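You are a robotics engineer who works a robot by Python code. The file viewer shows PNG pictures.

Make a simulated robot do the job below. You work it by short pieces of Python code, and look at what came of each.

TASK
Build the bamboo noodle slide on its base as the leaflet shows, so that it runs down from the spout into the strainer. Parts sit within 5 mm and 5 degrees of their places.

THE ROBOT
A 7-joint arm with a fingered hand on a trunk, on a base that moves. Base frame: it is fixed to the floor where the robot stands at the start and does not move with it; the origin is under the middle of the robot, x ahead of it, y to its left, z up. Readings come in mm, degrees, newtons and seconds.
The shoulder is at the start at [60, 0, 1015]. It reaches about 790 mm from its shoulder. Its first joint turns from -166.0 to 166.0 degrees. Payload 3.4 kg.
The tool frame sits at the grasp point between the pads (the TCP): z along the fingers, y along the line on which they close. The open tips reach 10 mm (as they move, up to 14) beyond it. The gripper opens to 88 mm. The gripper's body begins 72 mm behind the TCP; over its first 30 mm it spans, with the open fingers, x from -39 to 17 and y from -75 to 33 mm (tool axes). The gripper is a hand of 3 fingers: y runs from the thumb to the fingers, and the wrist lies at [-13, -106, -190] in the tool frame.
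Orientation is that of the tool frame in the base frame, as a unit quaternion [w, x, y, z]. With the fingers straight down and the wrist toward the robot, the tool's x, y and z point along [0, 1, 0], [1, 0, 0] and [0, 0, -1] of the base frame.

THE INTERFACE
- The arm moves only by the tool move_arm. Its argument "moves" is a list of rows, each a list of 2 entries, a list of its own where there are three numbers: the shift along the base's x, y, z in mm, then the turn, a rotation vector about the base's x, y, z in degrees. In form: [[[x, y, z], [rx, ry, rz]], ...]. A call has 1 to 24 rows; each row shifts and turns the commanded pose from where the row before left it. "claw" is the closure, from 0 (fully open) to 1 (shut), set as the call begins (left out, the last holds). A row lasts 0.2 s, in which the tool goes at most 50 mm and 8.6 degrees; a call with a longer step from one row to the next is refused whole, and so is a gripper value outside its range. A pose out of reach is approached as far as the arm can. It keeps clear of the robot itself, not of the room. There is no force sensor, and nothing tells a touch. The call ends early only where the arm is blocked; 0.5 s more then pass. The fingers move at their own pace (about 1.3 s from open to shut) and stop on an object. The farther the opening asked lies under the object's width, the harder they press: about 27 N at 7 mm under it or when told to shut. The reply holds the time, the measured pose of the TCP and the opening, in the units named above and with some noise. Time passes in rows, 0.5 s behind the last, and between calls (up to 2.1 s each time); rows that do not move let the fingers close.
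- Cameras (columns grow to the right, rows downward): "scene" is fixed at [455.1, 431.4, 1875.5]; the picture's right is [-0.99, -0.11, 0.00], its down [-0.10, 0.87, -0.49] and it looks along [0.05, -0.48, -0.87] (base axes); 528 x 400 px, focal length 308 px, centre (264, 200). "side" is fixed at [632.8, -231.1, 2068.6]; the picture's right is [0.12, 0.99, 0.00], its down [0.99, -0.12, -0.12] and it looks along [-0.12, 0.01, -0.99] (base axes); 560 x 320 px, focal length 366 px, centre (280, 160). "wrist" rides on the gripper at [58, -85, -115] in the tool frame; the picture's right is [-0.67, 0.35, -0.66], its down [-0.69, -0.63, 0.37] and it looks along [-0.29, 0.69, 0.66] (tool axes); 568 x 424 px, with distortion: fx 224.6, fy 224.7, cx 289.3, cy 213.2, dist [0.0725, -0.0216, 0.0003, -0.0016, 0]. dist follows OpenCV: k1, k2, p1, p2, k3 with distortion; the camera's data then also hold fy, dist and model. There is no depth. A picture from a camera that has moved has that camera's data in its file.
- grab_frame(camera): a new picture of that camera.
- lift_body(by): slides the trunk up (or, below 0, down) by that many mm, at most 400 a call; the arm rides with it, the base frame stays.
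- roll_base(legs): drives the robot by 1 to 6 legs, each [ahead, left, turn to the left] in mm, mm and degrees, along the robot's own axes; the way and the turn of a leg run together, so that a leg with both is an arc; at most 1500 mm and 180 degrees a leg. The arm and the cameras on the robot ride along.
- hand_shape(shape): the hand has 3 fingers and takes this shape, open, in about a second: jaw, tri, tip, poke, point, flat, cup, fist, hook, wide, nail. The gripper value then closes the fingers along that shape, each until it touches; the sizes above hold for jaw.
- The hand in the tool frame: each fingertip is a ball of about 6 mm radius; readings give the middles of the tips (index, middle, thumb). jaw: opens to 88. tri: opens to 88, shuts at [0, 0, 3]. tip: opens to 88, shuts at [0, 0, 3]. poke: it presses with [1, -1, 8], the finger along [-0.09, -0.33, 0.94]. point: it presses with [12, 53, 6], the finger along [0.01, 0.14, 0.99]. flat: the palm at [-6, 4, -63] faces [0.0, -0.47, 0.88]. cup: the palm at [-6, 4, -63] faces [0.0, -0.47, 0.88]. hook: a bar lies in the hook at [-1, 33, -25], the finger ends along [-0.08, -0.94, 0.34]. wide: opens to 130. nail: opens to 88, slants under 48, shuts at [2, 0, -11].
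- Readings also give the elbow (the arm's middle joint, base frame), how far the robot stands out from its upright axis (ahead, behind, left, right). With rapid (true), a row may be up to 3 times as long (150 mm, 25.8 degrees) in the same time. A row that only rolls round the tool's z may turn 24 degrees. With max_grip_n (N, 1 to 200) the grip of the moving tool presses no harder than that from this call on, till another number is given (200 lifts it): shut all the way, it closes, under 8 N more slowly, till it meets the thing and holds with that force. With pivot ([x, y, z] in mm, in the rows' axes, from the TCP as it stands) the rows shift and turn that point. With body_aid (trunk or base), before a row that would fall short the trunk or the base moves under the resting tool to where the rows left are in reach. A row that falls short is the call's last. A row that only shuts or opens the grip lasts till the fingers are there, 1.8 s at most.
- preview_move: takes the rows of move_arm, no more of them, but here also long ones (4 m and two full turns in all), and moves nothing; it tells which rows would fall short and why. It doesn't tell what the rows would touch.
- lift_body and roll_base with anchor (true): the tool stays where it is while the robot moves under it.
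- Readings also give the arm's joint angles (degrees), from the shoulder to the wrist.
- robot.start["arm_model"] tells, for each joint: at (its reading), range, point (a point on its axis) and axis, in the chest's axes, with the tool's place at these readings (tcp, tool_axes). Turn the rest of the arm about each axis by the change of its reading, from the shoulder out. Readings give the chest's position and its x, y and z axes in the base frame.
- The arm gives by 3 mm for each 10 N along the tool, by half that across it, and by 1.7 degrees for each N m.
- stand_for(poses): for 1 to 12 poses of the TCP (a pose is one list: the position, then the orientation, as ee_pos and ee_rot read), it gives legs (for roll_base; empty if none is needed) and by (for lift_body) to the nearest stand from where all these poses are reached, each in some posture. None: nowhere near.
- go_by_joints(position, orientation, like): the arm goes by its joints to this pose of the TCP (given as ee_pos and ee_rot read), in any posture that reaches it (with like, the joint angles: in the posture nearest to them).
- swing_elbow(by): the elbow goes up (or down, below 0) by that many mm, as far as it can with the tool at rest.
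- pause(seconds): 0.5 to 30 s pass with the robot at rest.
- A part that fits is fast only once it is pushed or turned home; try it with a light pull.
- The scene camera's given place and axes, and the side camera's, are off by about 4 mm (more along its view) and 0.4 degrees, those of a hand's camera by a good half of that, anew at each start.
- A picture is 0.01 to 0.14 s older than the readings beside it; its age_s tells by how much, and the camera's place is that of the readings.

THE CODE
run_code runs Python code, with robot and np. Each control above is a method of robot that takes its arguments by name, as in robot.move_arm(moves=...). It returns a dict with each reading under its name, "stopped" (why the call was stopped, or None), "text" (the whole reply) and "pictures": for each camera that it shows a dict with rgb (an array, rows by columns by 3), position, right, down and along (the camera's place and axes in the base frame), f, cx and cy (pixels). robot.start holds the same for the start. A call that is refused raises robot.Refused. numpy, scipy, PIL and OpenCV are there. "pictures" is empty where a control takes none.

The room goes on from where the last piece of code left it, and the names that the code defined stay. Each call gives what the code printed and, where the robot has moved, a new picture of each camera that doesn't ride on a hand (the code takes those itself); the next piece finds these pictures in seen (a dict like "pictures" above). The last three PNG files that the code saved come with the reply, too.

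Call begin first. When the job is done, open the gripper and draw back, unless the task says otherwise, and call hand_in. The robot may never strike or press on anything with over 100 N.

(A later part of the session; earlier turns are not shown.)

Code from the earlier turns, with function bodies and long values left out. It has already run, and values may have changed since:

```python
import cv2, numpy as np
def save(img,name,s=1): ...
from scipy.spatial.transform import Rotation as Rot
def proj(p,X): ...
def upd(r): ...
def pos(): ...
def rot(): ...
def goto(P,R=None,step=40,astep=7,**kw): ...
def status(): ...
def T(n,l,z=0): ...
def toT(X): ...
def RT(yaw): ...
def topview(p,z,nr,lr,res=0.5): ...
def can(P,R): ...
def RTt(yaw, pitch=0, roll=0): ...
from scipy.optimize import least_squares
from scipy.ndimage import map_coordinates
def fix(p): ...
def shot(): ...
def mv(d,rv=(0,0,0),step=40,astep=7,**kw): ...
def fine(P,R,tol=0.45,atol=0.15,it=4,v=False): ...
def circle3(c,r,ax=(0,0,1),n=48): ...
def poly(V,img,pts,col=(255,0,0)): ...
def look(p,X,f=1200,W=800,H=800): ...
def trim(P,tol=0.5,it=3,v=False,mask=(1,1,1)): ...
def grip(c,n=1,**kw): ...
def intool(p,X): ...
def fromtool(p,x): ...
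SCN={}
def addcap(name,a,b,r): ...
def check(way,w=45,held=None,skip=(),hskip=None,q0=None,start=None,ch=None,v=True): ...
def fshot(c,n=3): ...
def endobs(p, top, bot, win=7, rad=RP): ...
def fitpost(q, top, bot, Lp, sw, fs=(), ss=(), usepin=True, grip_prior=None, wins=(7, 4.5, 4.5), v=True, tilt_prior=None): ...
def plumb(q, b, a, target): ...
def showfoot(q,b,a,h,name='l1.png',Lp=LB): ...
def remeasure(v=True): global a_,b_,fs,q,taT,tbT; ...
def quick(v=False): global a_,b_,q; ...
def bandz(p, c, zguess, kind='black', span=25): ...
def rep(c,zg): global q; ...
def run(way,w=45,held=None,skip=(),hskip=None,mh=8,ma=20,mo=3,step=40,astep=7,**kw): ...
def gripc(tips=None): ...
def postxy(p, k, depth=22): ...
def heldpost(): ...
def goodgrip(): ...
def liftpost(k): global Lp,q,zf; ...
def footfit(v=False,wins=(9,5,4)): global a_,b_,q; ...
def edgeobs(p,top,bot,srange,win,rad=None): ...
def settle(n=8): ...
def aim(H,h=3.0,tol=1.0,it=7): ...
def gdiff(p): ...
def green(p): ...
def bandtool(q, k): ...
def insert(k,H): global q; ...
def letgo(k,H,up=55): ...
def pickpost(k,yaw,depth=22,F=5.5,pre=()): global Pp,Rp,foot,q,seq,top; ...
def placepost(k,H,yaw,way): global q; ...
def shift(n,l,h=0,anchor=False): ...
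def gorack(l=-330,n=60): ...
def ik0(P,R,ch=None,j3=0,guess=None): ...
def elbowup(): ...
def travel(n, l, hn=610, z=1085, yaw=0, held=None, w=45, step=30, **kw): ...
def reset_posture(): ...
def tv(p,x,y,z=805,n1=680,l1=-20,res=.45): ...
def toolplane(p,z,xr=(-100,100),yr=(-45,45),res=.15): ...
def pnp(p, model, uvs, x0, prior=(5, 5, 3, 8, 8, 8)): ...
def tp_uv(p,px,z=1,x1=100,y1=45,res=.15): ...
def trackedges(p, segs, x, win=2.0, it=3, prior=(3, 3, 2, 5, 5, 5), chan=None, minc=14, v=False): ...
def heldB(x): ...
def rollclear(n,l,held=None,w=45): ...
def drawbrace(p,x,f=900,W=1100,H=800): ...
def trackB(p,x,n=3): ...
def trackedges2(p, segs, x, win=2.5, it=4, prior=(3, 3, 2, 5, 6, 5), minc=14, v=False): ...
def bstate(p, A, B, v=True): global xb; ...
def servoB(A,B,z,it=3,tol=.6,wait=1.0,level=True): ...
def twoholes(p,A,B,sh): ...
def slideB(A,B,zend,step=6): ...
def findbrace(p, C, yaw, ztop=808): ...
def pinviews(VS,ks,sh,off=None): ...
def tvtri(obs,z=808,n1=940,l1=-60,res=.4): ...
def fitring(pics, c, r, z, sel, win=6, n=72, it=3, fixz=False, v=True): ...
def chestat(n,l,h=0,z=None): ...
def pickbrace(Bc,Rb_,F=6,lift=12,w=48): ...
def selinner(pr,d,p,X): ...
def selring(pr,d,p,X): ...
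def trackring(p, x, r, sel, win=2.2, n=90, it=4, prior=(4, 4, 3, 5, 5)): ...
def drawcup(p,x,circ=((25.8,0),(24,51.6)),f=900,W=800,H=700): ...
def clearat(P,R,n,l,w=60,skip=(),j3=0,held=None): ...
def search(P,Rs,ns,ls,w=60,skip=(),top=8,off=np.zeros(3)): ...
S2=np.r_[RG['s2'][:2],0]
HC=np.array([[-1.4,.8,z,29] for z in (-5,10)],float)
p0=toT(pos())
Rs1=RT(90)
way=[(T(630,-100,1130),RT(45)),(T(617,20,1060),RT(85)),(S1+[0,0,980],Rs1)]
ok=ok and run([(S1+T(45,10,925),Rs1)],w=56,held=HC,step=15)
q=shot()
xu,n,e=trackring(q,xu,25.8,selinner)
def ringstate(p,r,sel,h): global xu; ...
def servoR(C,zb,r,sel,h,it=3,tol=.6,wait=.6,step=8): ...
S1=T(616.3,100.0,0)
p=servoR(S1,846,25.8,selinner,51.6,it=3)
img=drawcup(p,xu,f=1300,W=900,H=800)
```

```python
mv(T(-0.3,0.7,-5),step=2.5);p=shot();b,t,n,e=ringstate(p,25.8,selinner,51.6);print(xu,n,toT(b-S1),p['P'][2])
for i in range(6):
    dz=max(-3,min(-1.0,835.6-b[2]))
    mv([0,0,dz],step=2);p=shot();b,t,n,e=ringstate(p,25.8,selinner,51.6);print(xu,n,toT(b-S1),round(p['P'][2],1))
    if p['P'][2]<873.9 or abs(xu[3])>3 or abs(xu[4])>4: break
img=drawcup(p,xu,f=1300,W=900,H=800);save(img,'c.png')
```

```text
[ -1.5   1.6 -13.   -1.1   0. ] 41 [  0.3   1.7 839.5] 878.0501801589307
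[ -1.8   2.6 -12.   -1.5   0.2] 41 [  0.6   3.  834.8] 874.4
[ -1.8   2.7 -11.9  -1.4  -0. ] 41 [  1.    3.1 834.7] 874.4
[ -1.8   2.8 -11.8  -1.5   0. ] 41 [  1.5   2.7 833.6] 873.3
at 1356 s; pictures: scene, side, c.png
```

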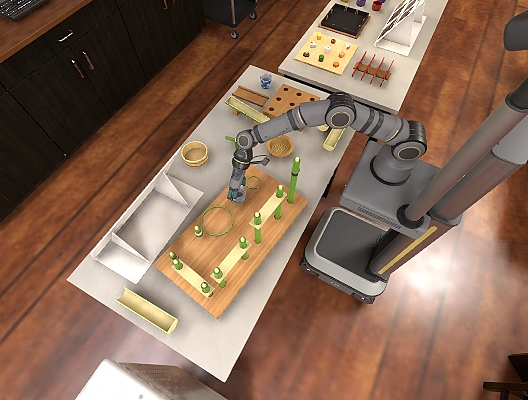

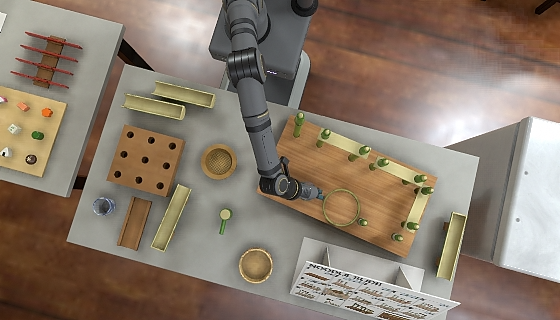

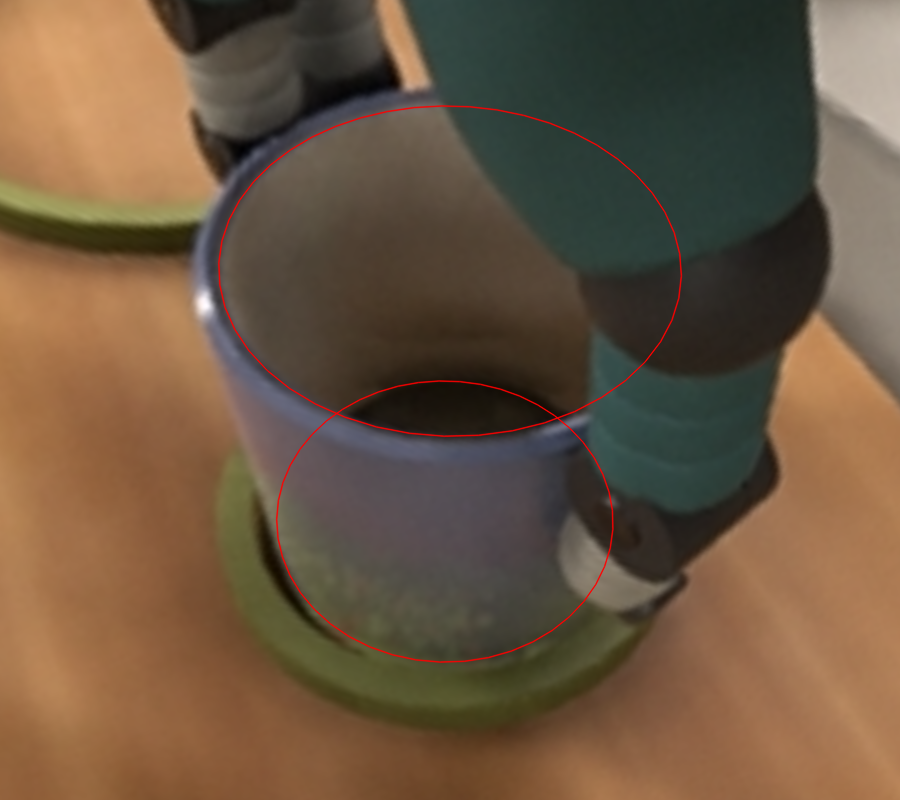

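```python
grip(0.12);upd(robot.pause(seconds=.5));status()
p1=shot()
ok=run([(pos()+[0,0,60],rot())],w=78,step=15,mh=3);p2=shot()
ok=ok and run([(T(640,60,985),RT(80))],w=78,step=20);p3=shot()
xc=fitring([p1,p2,p3],S1,25.8,887.6,selinner,win=3,it=4)
addcap('cup1',S1+[0,0,846],S1+[0,0,865],29)
V=look(p3,S1+[0,0,860],f=1300,W=800,H=700);img=np.ascontiguousarray(V['rgb']);poly(V,img,circle3(S1+[0,0,887.6],25.8));save(img,'c.png')
```

```text
t 1357.4 pos [609.2, -139.5, 873.2] rot [-0.001, 0.194, 0.981, 0.003] w 77.1 j [-19.6, 61.0, 10.7, 61.5, 34.3, 47.6, -88.2] elbow [297.3, -276.0, 1198.3] base [-1.6, -245.8, -23.3] trunk [-575.0, 15.0]
[617.1  98.9 933.2] ik 0.2 hand (41.4, 'board', 4) arm (66.0, 'black', 8) held  [-20.  54.  10.  62.  33.  53. -83.]
[640.  60. 985.] ik 0.3 hand (86.6, 'black', 30) arm (86.6, 'black', 9) held  [-17.  47.   7.  64.  33.  54. -76.]
ring [615.4  97.7 889.6] r 25.24 158 med err 0.09
at 1360 s; pictures: scene, side, c.png
```

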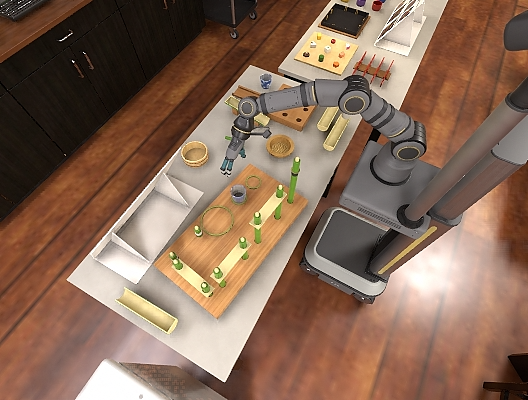

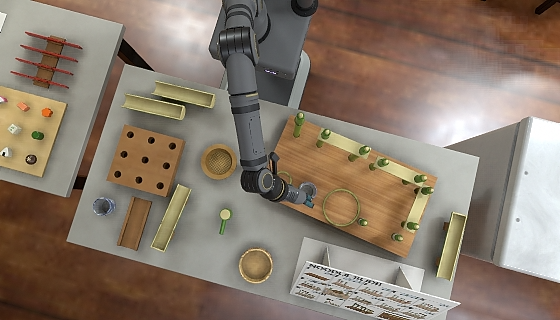

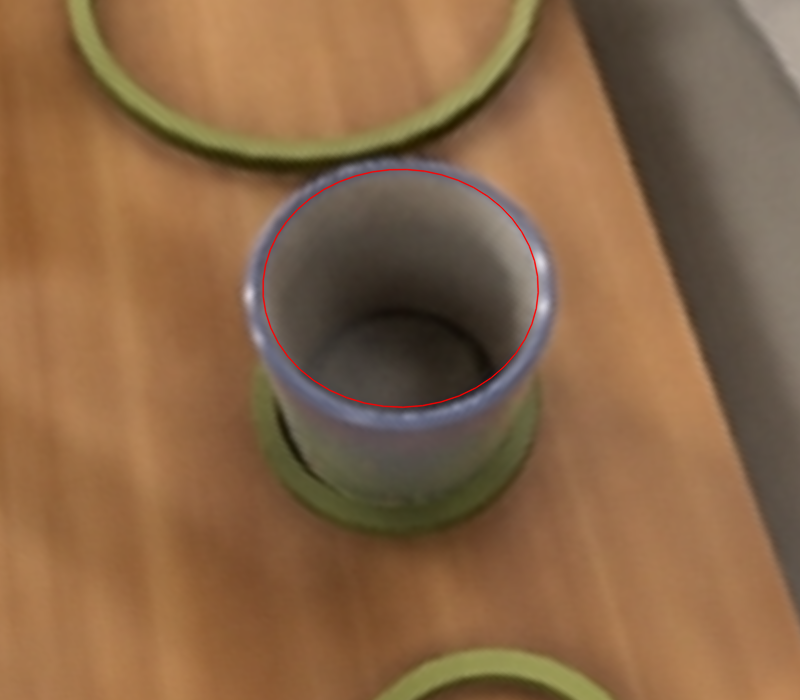

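```python
ok=run([(T(630,-80,1030),RT(45)),(T(660,-230,1010),RT(0))],w=78,step=30)
print(rollclear(110,-390,None,78))
if ok and rollclear(110,-390,None,78)[0]>20: shift(110,-390)
elbowup()
CV=[]
for n_,l_,z_,yw_ in [(740,-560,990,-15),(780,-600,945,-20),(790,-530,935,-15)]:
    if run([(T(n_,l_,z_),RT(yw_))],w=88,step=30,claw=0):
        upd(robot.pause(seconds=.5));CV.append(shot())
save(np.hstack([look(q_,T(815,-555,830),f=900,W=520,H=520)['rgb'] for q_ in CV]),'c.png')
save(np.hstack([topview(q_,851.6,(770,890),(-620,-500),res=.24) for q_ in CV]),'c2.png');status()
```

```text
[ 630.  -80. 1030.] ik 0.5 hand (89.0, 'cup1', 0) arm (127.5, 'black', 9) held  [-11.  21.  -1.  96.  37.  37. -61.]
[ 660. -230. 1010.] ik 0.6 hand (122.8, 'black', 30) arm (186.6, 'black', 11) held  [-18.  21. -23. 102.  24.  23. -21.]
(153.9, 'trC', 0)
baseT [ 110.5 -384.8   -0.9] hand [ 679.5 -392.8 1011.9] [-19.9, 21.4, -25.1, 101.9, 25.1, 22.9, -21.6]
elbow [-19.9, 21.4, -25.1, 101.9, 25.1, 22.9, -21.6]
[ 740. -560.  990.] ik 0.5 hand (123.4, 'cupR', 0) arm (270.2, 'trA', 0) held  [  1.  42. -25.  75.  34.  31. -25.]
[ 780. -600.  945.] ik 0.0 hand (96.8, 'cupR', 0) arm (247.2, 'rack', 12) held  [  7.  59. -26.  55.  34.  34. -17.]
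[ 790. -530.  935.] ik 0.3 hand (70.8, 'cupR', 4) arm (236.7, 'rack', 12) held  [ -0.  57. -24.  60.  33.  31. -16.]
t 1372.5 pos [533.9, -789.6, 933.9] rot [-0.002, 0.896, 0.445, -0.001] w 85.6 j [0.4, 57.4, -24.1, 59.4, 31.9, 31.1, -15.5] elbow [223.3, -530.4, 1216.0] base [-41.7, -398.1, -22.9] trunk [-575.0, 15.0]
at 1372 s; pictures: scene, side, c.png, c2.png
```

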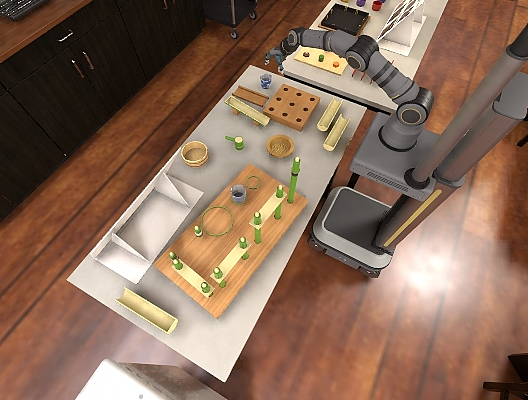

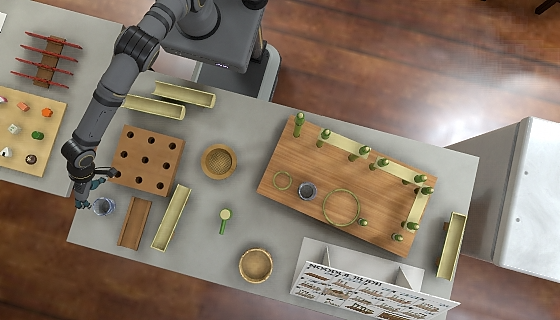

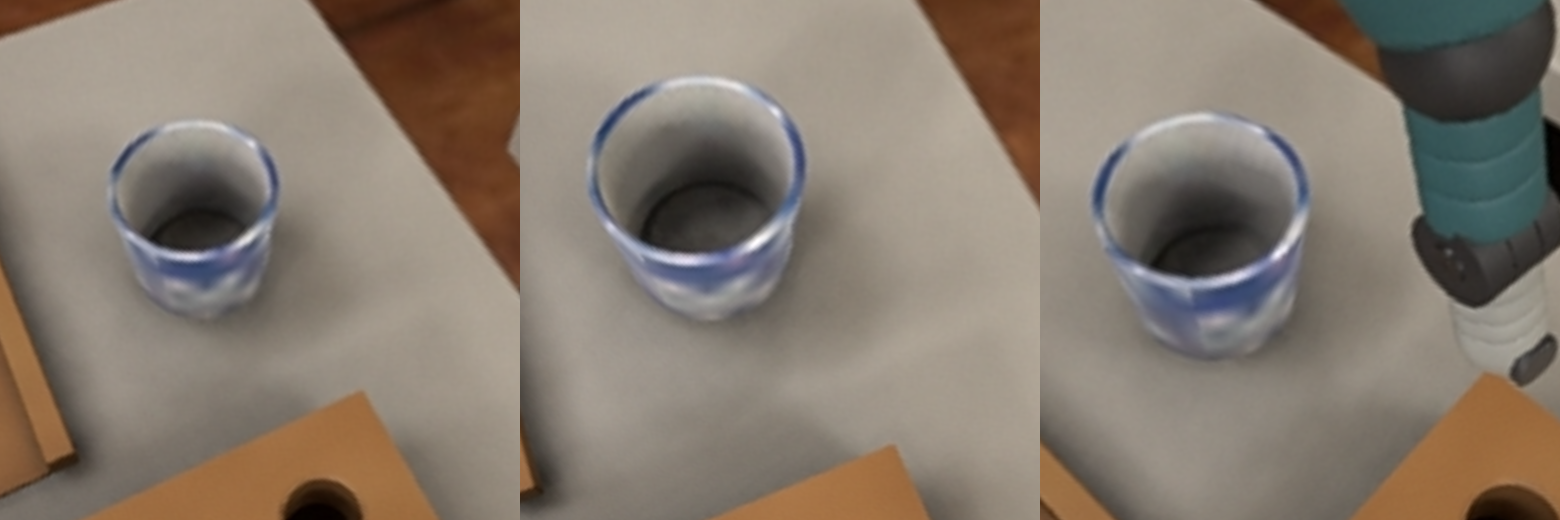

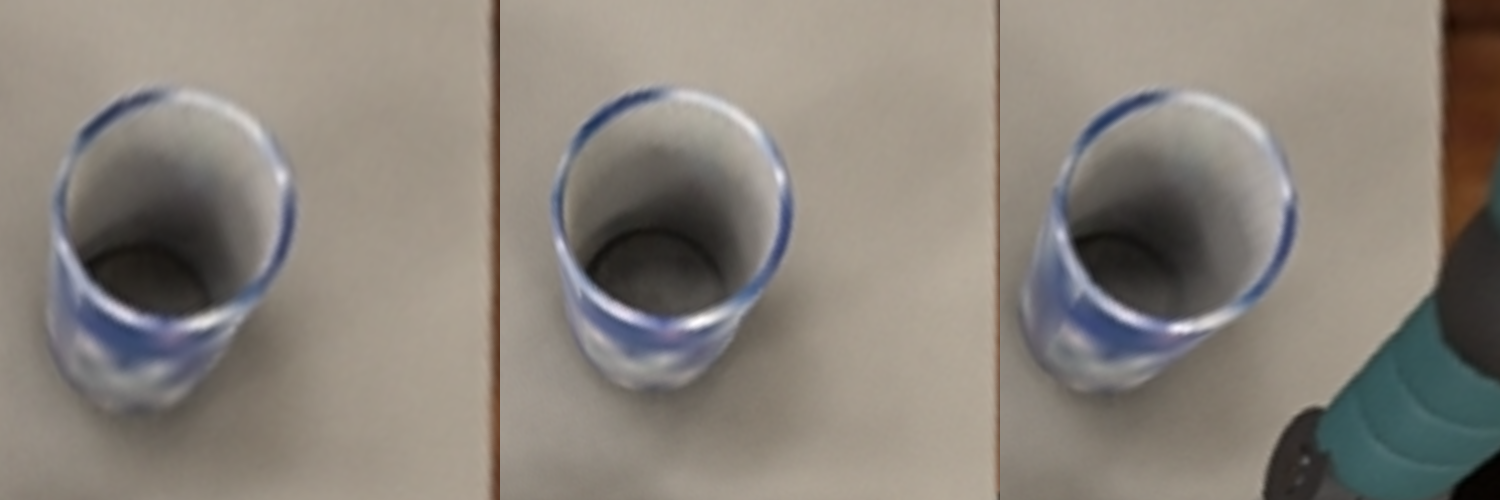

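```python
s=fshot('scene')
img=topview(s,5,(-250,550),(-900,0),res=1.2);img2=topview(s,300,(-250,550),(-900,0),res=1.2)
for im in (img,img2):
    for n_ in range(-200,551,100): y=int((550-n_)/1.2);cv2.line(im,(0,y),(12,y),(255,0,255),1);cv2.putText(im,str(n_),(14,y+4),0,.4,(255,0,255),1)
    for l_ in range(-900,1,100): x=int((0-l_)/1.2);cv2.line(im,(x,0),(x,12),(255,0,255),1);cv2.putText(im,str(l_),(x-15,24),0,.4,(255,0,255),1)
save(np.clip((np.hstack([img,img2])/255.)**.6*255,0,255).astype(np.uint8),'t.png')
CUP=T(839.8,-542,0)
for pt in (0,4,8):
    for n_,l_ in ((110,-385),(125,-400)):
        print(pt,n_,l_,clearat(CUP+[0,0,838],RTt(-15,pt),n_,l_,82,('cupR',)))
```

```text
0 110 -385 (np.float64(7.799587121142704), (25.2, 'rack', 18), (133.0, 'cupR', 12), array([14.1, 90.1,  0. , 13.8, -1. , 37.6,  1.6]))
0 125 -400 (np.float64(2.3437142008433856e-13), (25.2, 'rack', 18), (130.9, 'cupR', 12), array([13. , 79.8,  0. , 32.6, -2.4, 30.6,  3.6]))
4 110 -385 (np.float64(6.921138527721906e-13), (21.4, 'rack', 18), (128.5, 'cupR', 12), array([14.1, 86.2,  0. , 22.1, -1.2, 30.7,  1.7]))
4 125 -400 (np.float64(5.712692894303979e-13), (21.4, 'rack', 18), (128.5, 'cupR', 12), array([13. , 74.6,  0. , 43.7, -3.8, 20.6,  5.1]))
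8 110 -385 (np.float64(3.228085657724633e-13), (17.8, 'rack', 18), (123.2, 'rack', 12), array([14.1, 78.7,  0. , 37.7, -2.1, 18.5,  2.6]))
8 125 -400 (np.float64(1.9691137908567693e-13), (17.8, 'rack', 18), (123.2, 'rack', 12), array([12.9, 71.6,  0. , 51.3, -7. , 12.1,  8.4]))
at 1372 s; pictures: t.png
```

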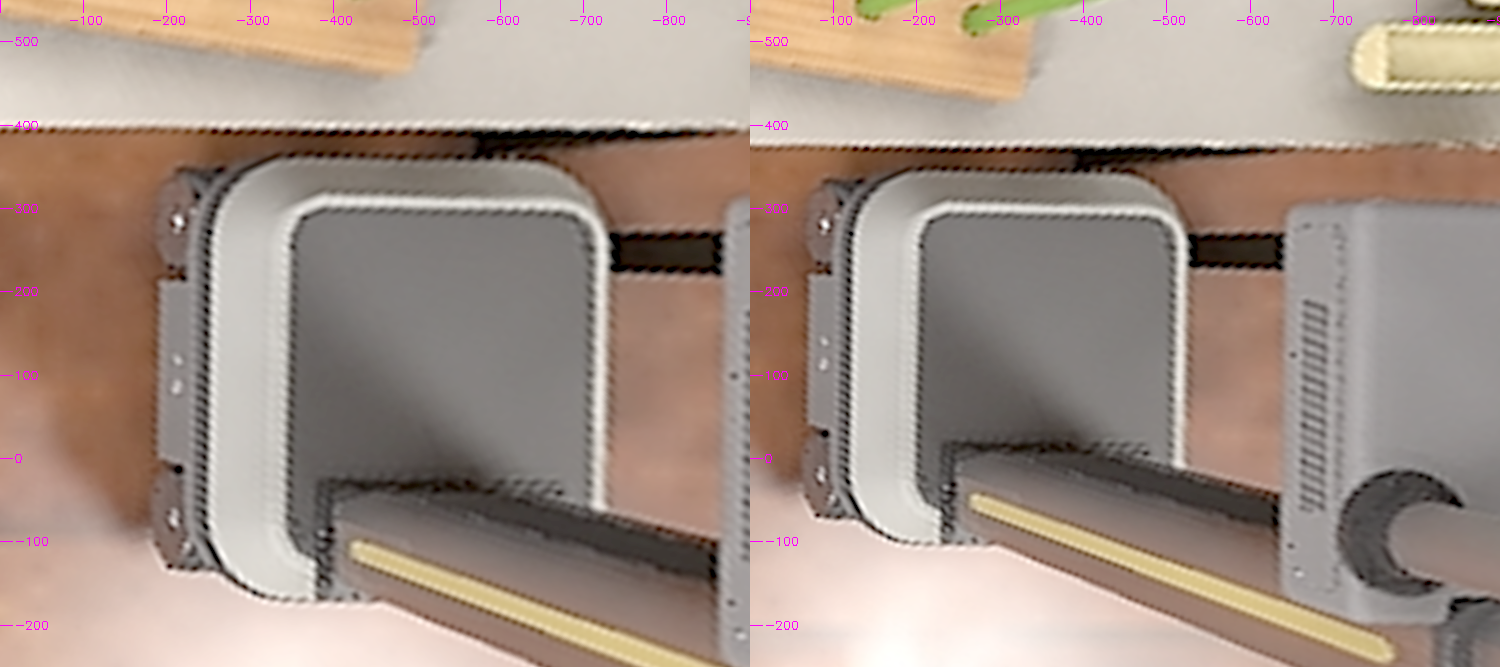

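```python
addcap('cupR',CUP+[0,0,810],CUP+[0,0,828],29)
def selinner2(pr,d,p,X):
    b=pr[:,2]-pr[:,0]
    lo,hi=b[:4].mean(),b[-4:].mean()
    if hi-lo<25 or pr[:,0].min()<25 or lo>5: return None
    return np.clip((hi-b)/(hi-lo),0,1)
xc=fitring(CV,CUP,25.8,851.6,selinner2,win=2.2,it=4,fixz=True)
CUP=np.r_[xc[:2],0]
Rc=RTt(-15,8);Pc=CUP+[0,0,835.5]-Rc.apply([-1,-.5,2.5])
ax=Rc.apply([0,0,-1])
ok=run([(Pc+[0,0,50]+T(-4,1),Rc)],w=82,step=20)
p=fine(Pc+[0,0,50]+T(-4,1),Rc,it=1);status()
xc2=fitring([p],CUP,25.75,851.6,selinner2,win=2.2,it=4,fixz=True)
print(intool(p,xc2[:3]),p['tips'].tolist())
check([(Pc,Rc)],w=82,skip=('cupR',));print(can(Pc,Rc));save(p['rgb'],'w.png',2)
```

```text
ring [ 839.5 -541.3  851.6] r 25.71 83 med err 0.15
[ 835.9 -539.4  888. ] ik 0.6 hand (35.3, 'cupR', 14) arm (173.2, 'rack', 12) held  [  4.  70. -21.  47.  35.  21. -16.]
t 1374.6 pos [573.1, -813.2, 887.2] rot [0.063, 0.892, 0.447, 0.031] w 85.6 j [4.0, 70.2, -20.6, 46.9, 34.0, 21.3, -16.6] elbow [234.8, -550.3, 1159.6] base [-41.7, -398.1, -22.9] trunk [-575.0, 15.0]
ring [ 839.5 -541.9  851.6] r 25.91 28 med err 0.03
[-1.7 -0.9 36.3] [[4.7, 48.2, 2.0], [-9.5, 49.2, 3.1], [0.1, -50.5, 1.2]]
[ 839.9 -540.4  838. ] ik 0.5 hand (18.0, 'rack', 18) arm (123.2, 'rack', 12) held  [  5.  79. -21.  39.  34.  20. -15.]
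(True, 'every row is in reach')
at 1375 s; pictures: scene, side, w.png
```

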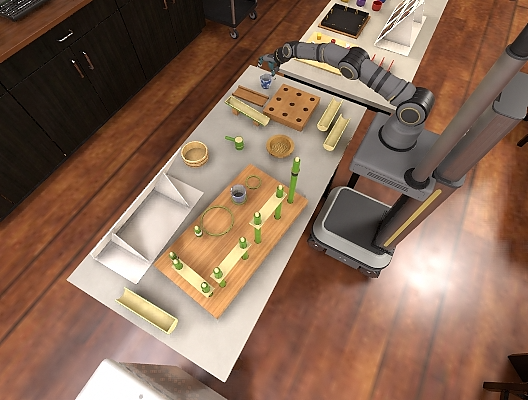

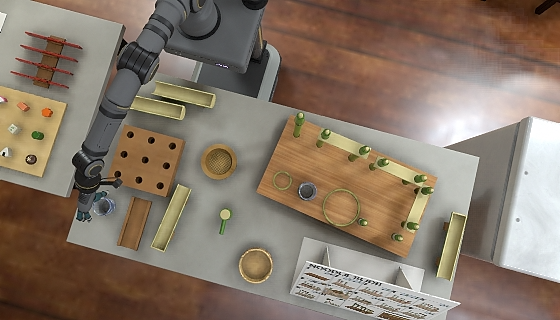

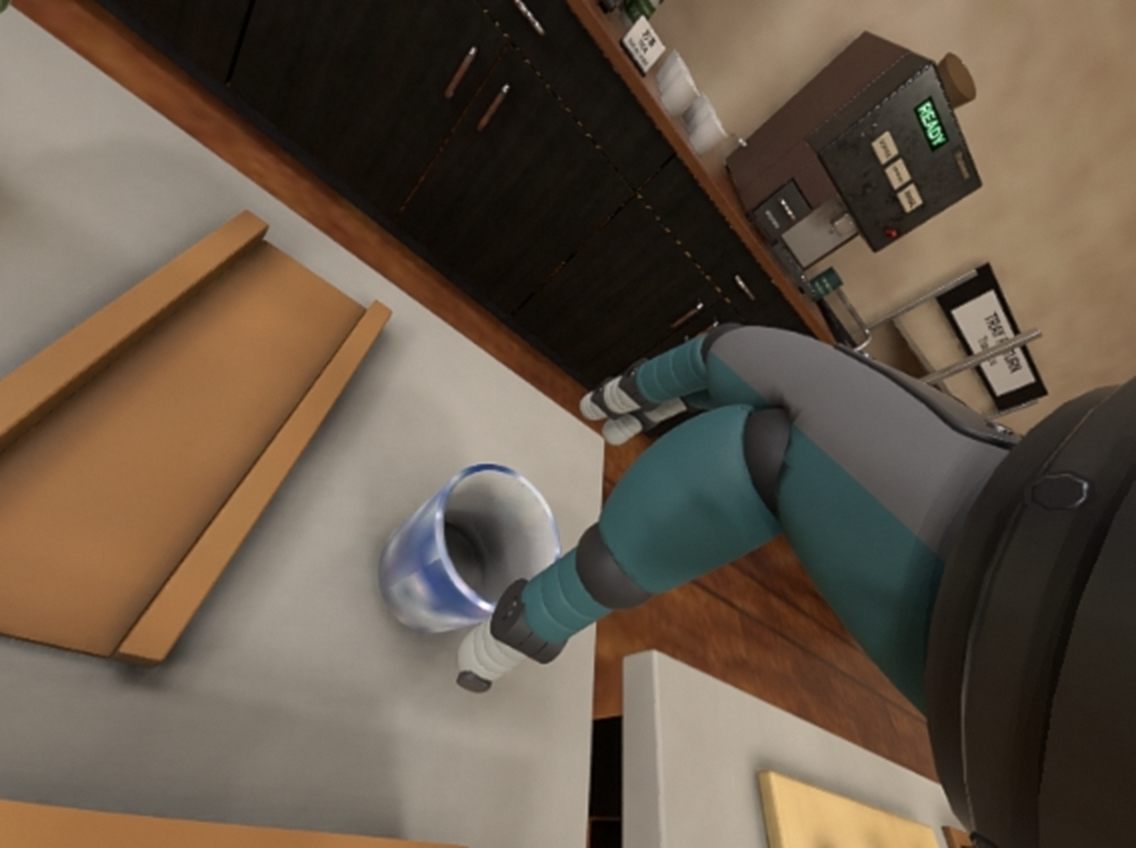

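```python
CUP=np.r_[(xc2[:2]+xc[:2])/2,0];Pc=CUP+[0,0,835.5]-Rc.apply([-1,.3,2.5])
goto(Pc+[0,0,12],Rc,step=12);trim(Pc+[0,0,9],it=1);p=trim(Pc,it=2);print(toT(p['P']-Pc))
grip(1.0,max_grip_n=7);upd(robot.pause(seconds=1));q=shot();print(q['w'],q['tips'].tolist(),gripc())
def upright_in_tool(p):
    v=p['Rt'].inv().apply([0,0,-1.]);a=np.cross([0,0,1.],v);return np.degrees(a/np.linalg.norm(a)*np.arcsin(np.linalg.norm(a)))[:2]
xu=np.r_[intool(q,CUP+[0,0,851.6]),upright_in_tool(q)];print(xu);xu,n,e=trackring(q,xu,25.8,selinner2,win=3,prior=(2,2,1,3,3));print(xu,n,e);i1=drawcup(q,xu)
if 40<q['w']<62:
    mv([0,0,12],step=3);upd(robot.pause(seconds=1));q=shot();xu,n,e=trackring(q,xu,25.8,selinner2,prior=(2,2,1,3,3));print(xu,n,e,q['w'])
save(np.hstack([i1,drawcup(q,xu)]),'c.png')
```

```text
[ 0.2  0.6 -0.3]
49.3 [[5.9, 27.1, 3.1], [-9.4, 26.7, 3.1], [-0.4, -35.5, 3.1]] (array([-0.9, -3.8]), np.float64(31.676744744150987))
[ -1.6   2.7 -13.9   8.   -0.1]
[ -2.5   4.2 -13.9  -2.1  -2.4] 17 0.1
[ -3.3   2.  -13.4   4.3  -3.5] 18 0.06 49.3
at 1383 s; pictures: scene, side, c.png
```

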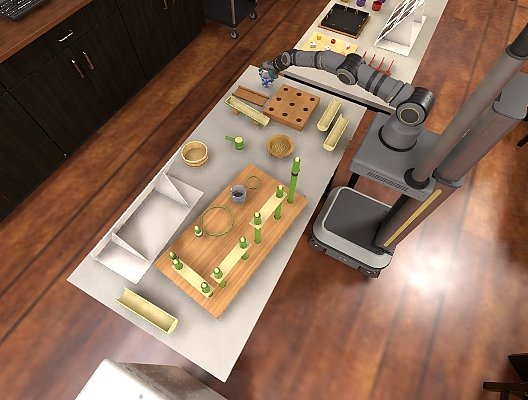

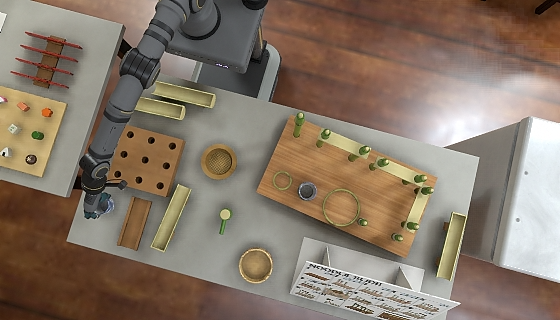

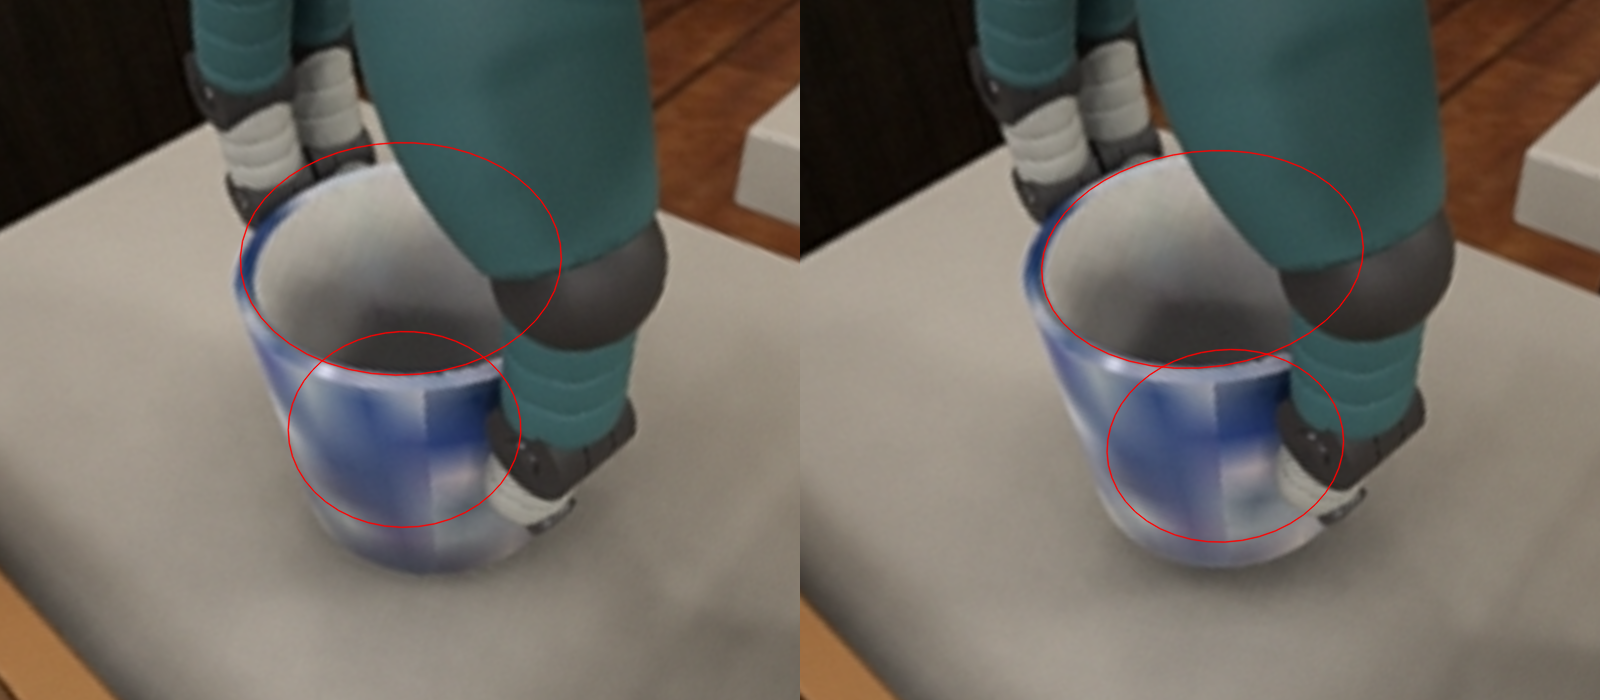

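```python
def trackcircs(p,x,circs,win=2.0,it=4,prior=(3,3,1.5,4,4),minc=12):
    # circs: (r,z,a0,a1,n): arcs by angle about the axis, 0 = toward the camera
    x0=np.array(x,float);x=x0.copy();im=p['rgb'].astype(float);cam=intool(p,p['position']);ac=np.arctan2(cam[1]-x[1],cam[0]-x[0])
    for k in range(it):
        Rr=Rot.from_rotvec([x[3],x[4],0],degrees=True);M=[];U=[];N=[]
        for r,z,a0,a1,n in circs:
            for t in ac+np.radians(np.linspace(a0,a1,n)):
                m=np.array([r*np.cos(t),r*np.sin(t),z]);tg=np.array([-np.sin(t),np.cos(t),0])
                u0,u2=proj(p,fromtool(p,x[:3]+Rr.apply([m,m+tg])));d=(u2-u0)/np.linalg.norm(u2-u0);nn=np.array([-d[1],d[0]])
                ts=np.linspace(-1,1,41)*win*(1.3 if k==0 else 1);uv=u0+ts[:,None]*nn
                if uv.min()<2 or uv[:,0].max()>565 or uv[:,1].max()>421: continue
                pr=np.stack([map_coordinates(im[...,c],[uv[:,1],uv[:,0]],order=1) for c in range(3)],1)
                g=np.linalg.norm(pr[8:]-pr[:-8],axis=1);j=int(np.argmax(g))
                if g[j]<minc or j in(0,len(g)-1): continue
                lo,hi=max(0,j-4),min(len(g),j+5);w=np.clip(g[lo:hi]-g[j]*.7,0,None);jj=(w*np.arange(lo,hi)).sum()/w.sum()+4
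                M.append(m);U.append(u0+np.interp(jj,np.arange(41),ts)*nn);N.append(nn)
        if len(M)<8: return x,len(M),9
        M,U,N=map(np.array,(M,U,N))
        def rs(x): return np.r_[((proj(p,fromtool(p,x[:3]+Rot.from_rotvec([x[3],x[4],0],degrees=True).apply(M)))-U)*N).sum(1)/.3/max(1,np.sqrt(len(M)/25)),(x-x0)/np.array(prior)]
        s=least_squares(rs,x,loss='soft_l1',f_scale=.7);x=s.x
    return x,len(M),round(float(np.median(np.abs(s.fun[:-5]))*.3*max(1,np.sqrt(len(M)/25))),2)
CUPC=[(25.8,0,-70,20,20),(29,0,-175,-85,20),(24.3,51.6,-55,35,20)]
x0=np.array([-1.2,-0.3,-13.9,8,0]);x1,n,e=trackcircs(q,x0,CUPC,win=2.5);print(x1,n,e)
x2,n,e=trackcircs(q,np.array([-1.2,-1.3,-13.9,6,0]),CUPC,win=2.5);print(x2,n,e)
cc=((25.8,0),(29,0),(24.3,51.6))
save(np.hstack([drawcup(q,x0,cc,f=1200),drawcup(q,x1,cc,f=1200)]),'c.png')
```

```text
[ -3.1  -0.5 -14.    7.6   0.3] 27 0.09
[ -2.3  -2.4 -14.3   4.8  -1.1] 28 0.13
at 1383 s; pictures: c.png
```

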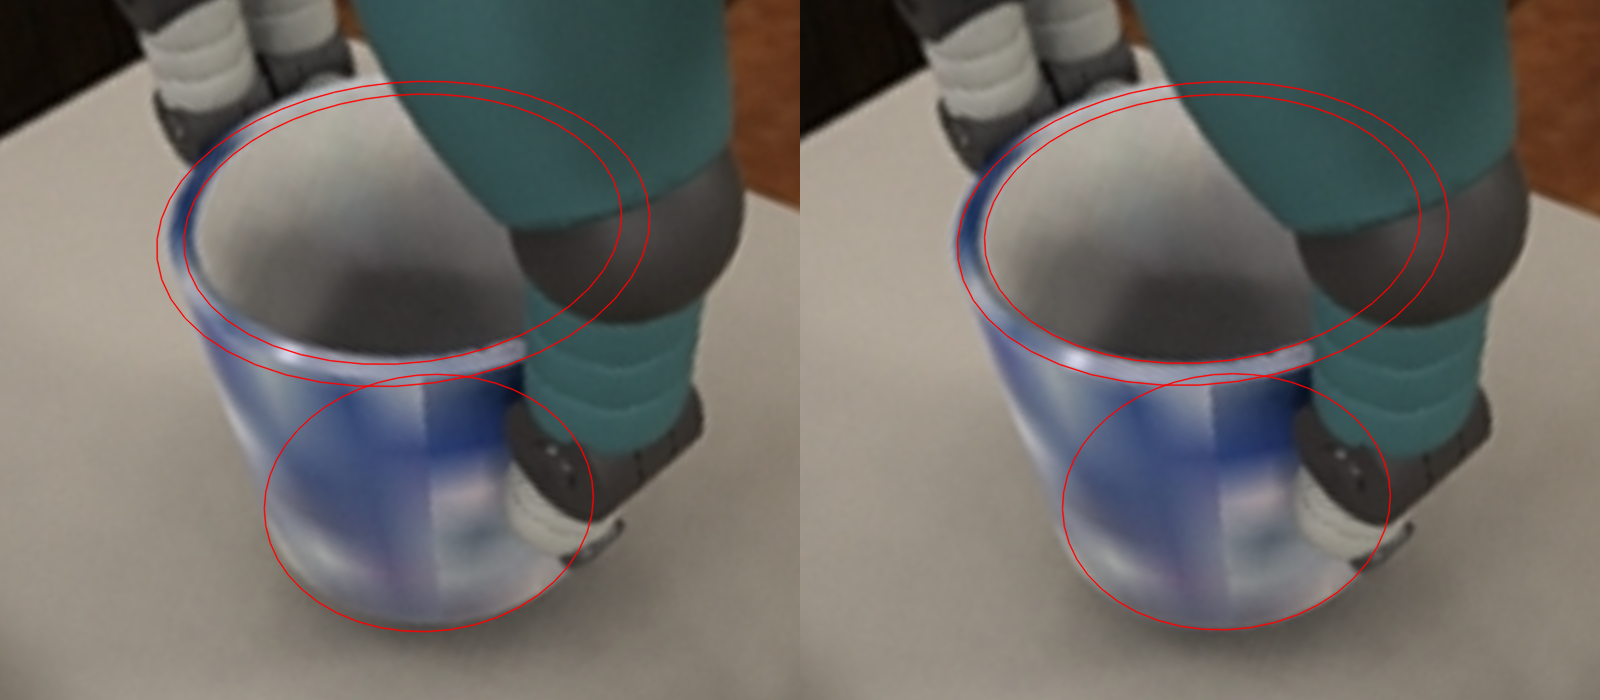

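```python
xu=np.array([-2.8,-0.3,-14,7.3,0]);del SCN['cupR']
HC=np.array([[-2.8,-.3-z*.13-1.8,z,29] for z in (-5,10)],float)
p0=toT(pos())
ok=run([(T(p0[0],p0[1],900),rot())],w=56,held=HC,mh=2,mo=2,step=12)
ok=ok and run([(T(740,-470,1010),RTt(0,7.3))],w=56,held=HC,step=20,astep=5)
q=shot();print(trackcircs(q,xu,CUPC),q['w'])
search(S2+[0,0,874],[(y,RTt(y,7.3)) for y in (30,40,50,60,70,90)],(20,60,90),(-350,-280,-200),w=72,skip=('board',),top=10)
```

```text
[ 839.1 -540.1  900. ] ik 0.3 hand (46.6, 'rack', 18) arm (150.1, 'rack', 12) held (26.2, 'table', 1) [  4.  69. -21.  46.  33.  23. -15.]
[ 740. -470. 1010.] ik 0.5 hand (72.0, 'rack', 14) arm (196.1, 'rack', 12) held (67.5, 'rack', 1) [  8.  31.  -4.  89.  33.  19. -39.]
(array([ -3.2,  -1. , -14.2,   7.2,  -1.3]), 27, 0.15) 49.6
(57.75, 40, 20, -350, (23.1, 'black'), (60.3, 'black'), [-32, 58, 0, 69, 33, 10, -38])
(57.75, 40, 60, -350, (23.1, 'black'), (60.3, 'black'), [-34, 51, 0, 82, 57, 5, -61])
(57.75, 40, 60, -280, (23.1, 'black'), (58.1, 'black'), [-27, 45, 0, 94, 105, 9, -115])
(57.75, 40, 90, -350, (23.1, 'black'), (60.3, 'black'), [-37, 47, 0, 90, -57, -3, 55])
(57.75, 40, 90, -280, (23.1, 'black'), (58.9, 'black'), [-29, 41, 0, 102, -51, -10, 42])
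(57.1, 40, 20, -280, (23.1, 'black'), (57.1, 'black'), [-25, 51, 0, 82, 72, 11, -83])
(54.1, 40, 90, -200, (23.1, 'black'), (54.1, 'black'), [-18, 36, 0, 111, 120, 18, -138])
(52.8, 40, 60, -200, (23.1, 'black'), (52.8, 'black'), [-17, 40, 0, 103, 107, 17, -125])
(51.4, 40, 20, -200, (23.1, 'black'), (51.4, 'black'), [-15, 46, 0, 91, 87, 17, -106])
(48.0, 50, 20, -350, (19.2, 'cup1'), (80.3, 'black'), [-29, 60, 0, 66, 50, 18, -64])
at 1387 s; pictures: scene, side
```

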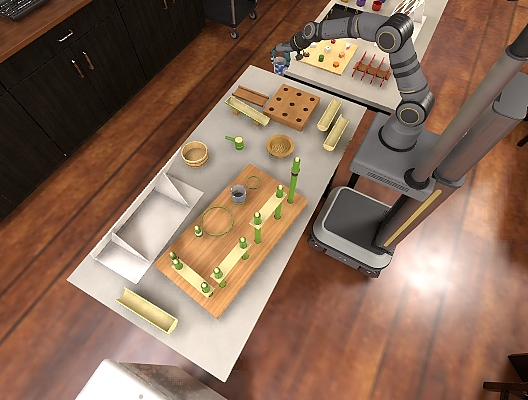

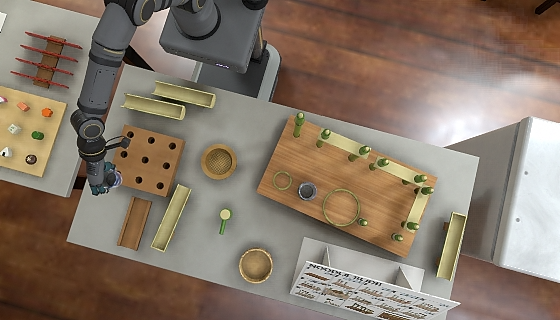

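```python
print(clearat(S2+[0,0,874],RTt(50,7.3),0,-260,72,('board',)))
print(rollclear(40,-380,HC,56));shift(40,-375);print(rollclear(0,-260,HC,56));shift(0,-260)
Rs2=RTt(50,7.3)
ok=run([(T(620,-200,1010),RTt(30,7.3)),(T(615,-50,985),Rs2)],w=56,held=HC,step=20,astep=5);elbowup()
ok=ok and run([(S2+T(30,-35,935),Rs2)],w=56,held=HC,step=15)
upd(robot.pause(seconds=1));q=shot()
r2=fitring([q],S2,31.9,840,selring,win=3,fixz=True)
print(trackcircs(q,xu,CUPC),q['w']);status()
save(q['rgb'],'w.png',2)
```

```text
(np.float64(3.595093471822542e-13), (19.2, 'cup1', 0), (73.8, 'black', 10), array([-19.2,  55.6,   0. ,  73.7,  64.2,  23.3, -85.3]))
(135.8, 'rack', 48)
baseT [  41.8 -377.    -0.9] hand [ 671.5 -459.1 1010.3] [5.3, 30.7, -7.8, 88.7, 35.8, 20.4, -40.6]
(135.0, 'rack', 48)
baseT [  -1.1 -259.2   -1. ] hand [ 630.2 -343.1 1010.8] [5.2, 30.8, -7.8, 88.7, 35.8, 20.4, -40.6]
[ 620. -200. 1010.] ik 0.4 hand (161.7, 'rack', 14) arm (248.4, 'black', 11) held (136.6, 'rack', 1) [  8.  32.  10.  87.  39.  28. -62.]
[615. -50. 985.] ik 0.3 hand (90.3, 'black', 30) arm (146.1, 'black', 12) held (109.6, 'board', 1) [ -4.  43.  14.  75.  34.  31. -64.]
elbow [-3.0, 43.3, 15.5, 74.7, 32.2, 31.4, -62.9]
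[632.8 -24.6 935. ] ik 0.5 hand (82.9, 'black', 30) arm (121.9, 'black', 11) held (59.6, 'board', 1) [ -7.  53.  15.  67.  31.  28. -63.]
ring [602.5  10.9 840. ] r 32.27 72 med err 0.21
(array([ -3.7,  -1. , -14.5,   7.4,   0.9]), 31, 0.19) 48.0
t 1397.9 pos [577.0, -258.9, 935.0] rot [0.031, 0.514, 0.855, 0.055] w 48.0 j [-6.8, 53.6, 14.9, 66.4, 31.0, 28.6, -62.1] elbow [179.2, -321.1, 1228.4] base [-98.2, -240.0, -23.0] trunk [-574.0, 16.0]
at 1398 s; pictures: scene, side, w.png
```

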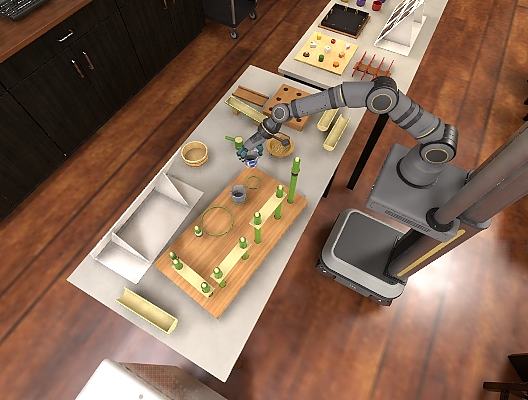

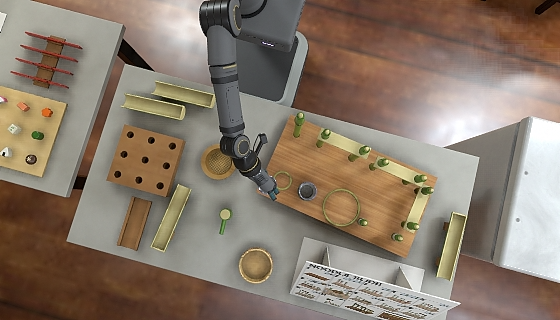

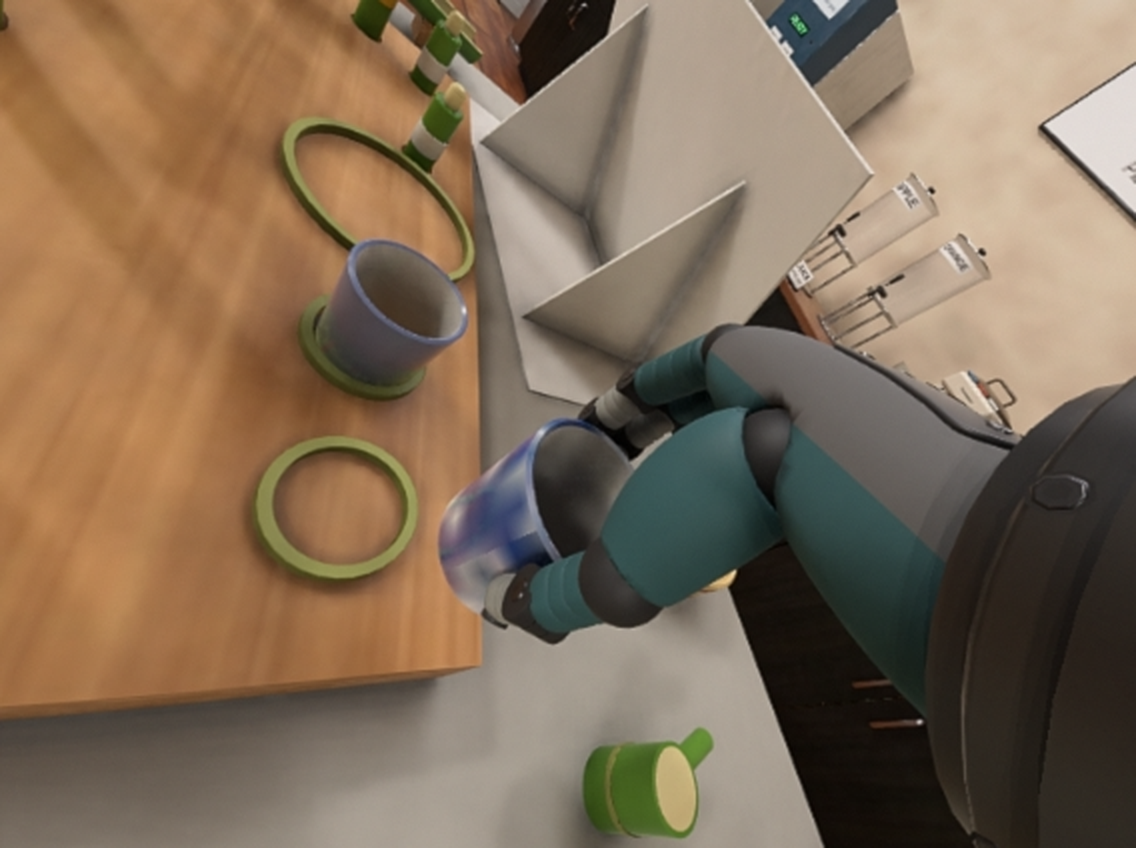

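```python
S2=T(602.6,10.7,0);xu0=np.array([-3.4,-.8,-14.2,7.3,0])
def cupfoot(p):
    x,n,e=trackcircs(p,xu0,CUPC,prior=(2,1.5,1,2,4));Rr=Rot.from_rotvec([x[3],x[4],0],degrees=True)
    b=fromtool(p,x[:3]+Rr.apply([0,0,51.6]));t=fromtool(p,x[:3]);print(x,n,e,'foot',toT(b-S2),'top',toT(t-S2),p['w'],round(p['P'][2],1));return b,x
b,x=cupfoot(q)
ok=run([(pos()+(S2+[0,0,872]-b),Rs2)],w=56,held=HC,step=12)
for zb in (847,846):
    upd(robot.pause(seconds=.6));q=shot();b,x=cupfoot(q);mv(S2+[0,0,zb]-b,step=8)
upd(robot.pause(seconds=.6));q=shot();b,x=cupfoot(q)
img=drawcup(q,x,cc,f=1300,W=900,H=800);save(img,'c.png')
```

```text
[ -3.5  -0.8 -14.4   7.6   0.5] 32 0.23 foot [ 30.  -39.  897.9] top [ 30.8 -39.1 949.5] 48.0 935.3
[602.   15.1 909.1] ik 0.5 hand (34.0, 'black', 30) arm (75.5, 'black', 11) held (33.7, 'board', 1) [-10.  53.  17.  74.  32.  19. -63.]
[ -3.8  -1.1 -14.2   7.1  -0. ] 26 0.09 foot [  0.3   1.1 872.1] top [  0.5   1.  923.7] 48.7 909.7
[ -3.1  -1.  -14.3   7.3  -0.2] 30 0.12 foot [  0.7   0.6 847.3] top [  0.8   0.7 898.9] 48.1 884.9
[ -2.8  -1.1 -14.3   7.2  -0.7] 31 0.18 foot [ -0.5   0.5 846.4] top [ -0.8   0.7 898. ] 48.0 884.0
at 1403 s; pictures: scene, side, c.png
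```

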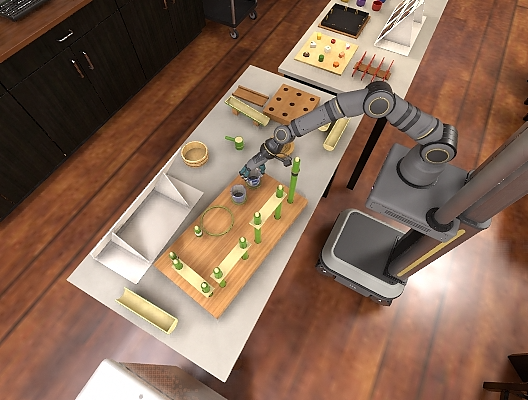

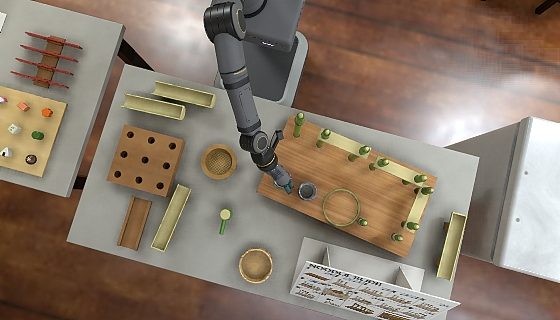

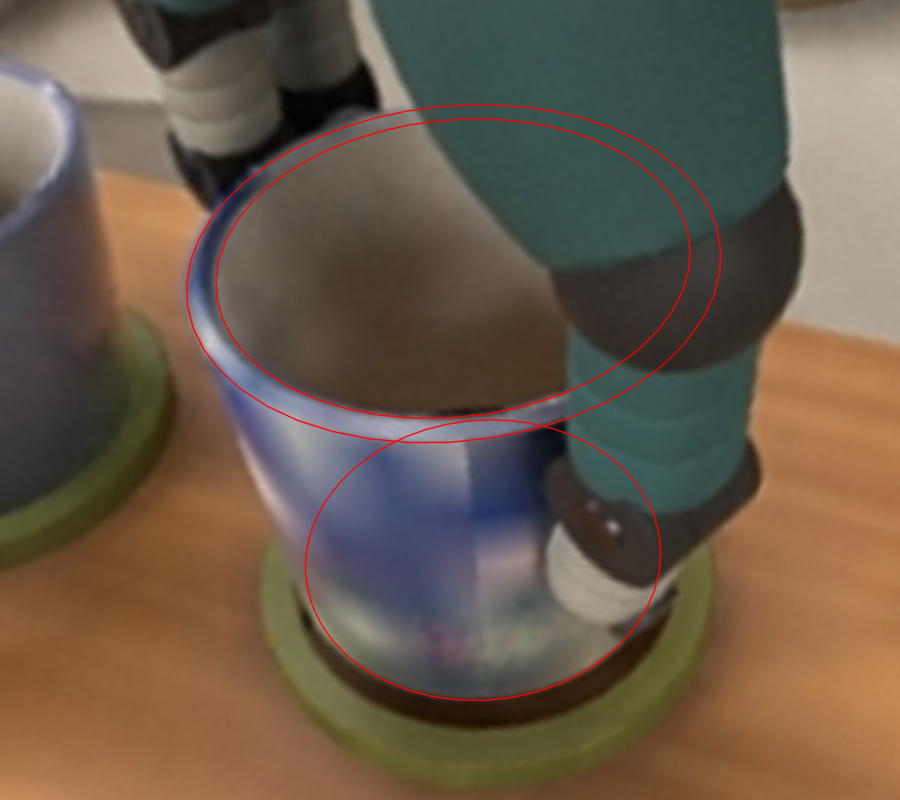

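```python
mv([0,0,-5],step=2.5);q=shot();b,x=cupfoot(q)
mv([0,0,-3.5],step=2);q=shot();b,x=cupfoot(q)
for i in range(4):
    if q['P'][2]<873.9: break
    mv([0,0,-max(1.0,min(2,q['P'][2]-873.4))],step=2);q=shot();b,x=cupfoot(q)
img=drawcup(q,x,cc,f=1300,W=800,H=800)
if abs(x[3]-7.3)<2.5 and abs(x[4])<3:
    grip(0.16);upd(robot.pause(seconds=.5));status();p1=shot()
    ok=run([(pos()+[0,0,60],rot())],w=74,step=15,mh=3);p2=shot()
    ok=ok and run([(T(660,-30,985),RT(40))],w=74,step=20);p3=shot()
    addcap('cup2',S2+[0,0,846],S2+[0,0,865],29)
    V=look(p3,(S1+S2)/2+[0,0,860],f=1000,W=800,H=800);i2=np.ascontiguousarray(V['rgb'])
    for S_ in (S1,S2): poly(V,i2,circle3(S_+[0,0,887.6],25.8))
    img=np.hstack([img,i2])
save(img,'c.png')
```

```text
[ -2.2  -0.9 -14.1   7.4  -0.1] 30 0.26 foot [ -1.4   1.  841. ] top [ -1.1   1.1 892.6] 48.0 878.7
[ -3.   -1.  -14.2   7.3  -1.2] 22 0.19 foot [  1.6  -1.2 837.6] top [  1.   -0.6 889.2] 48.0 875.3
[ -3.1  -0.3 -14.3   6.4  -1.2] 19 0.17 foot [  1.3   1.  836.3] top [  0.2   1.  887.9] 48.0 873.7
t 1407.1 pos [562.4, -212.0, 872.6] rot [0.031, 0.514, 0.855, 0.056] w 74.7 j [-8.0, 58.0, 19.9, 72.9, 31.8, 16.5, -65.4] elbow [189.1, -315.2, 1210.4] base [-98.2, -240.0, -23.0] trunk [-574.0, 16.0]
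[600.9  14.1 932.6] ik 0.2 hand (19.3, 'cup1', 0) arm (77.0, 'black', 11) held  [-10.  49.  16.  75.  31.  22. -60.]
[660. -30. 985.] ik 0.1 hand (47.1, 'black', 30) arm (86.1, 'black', 11) held  [-19.  57.  -5.  46.  26.  45. -36.]
at 1410 s; pictures: scene, side, c.png
```

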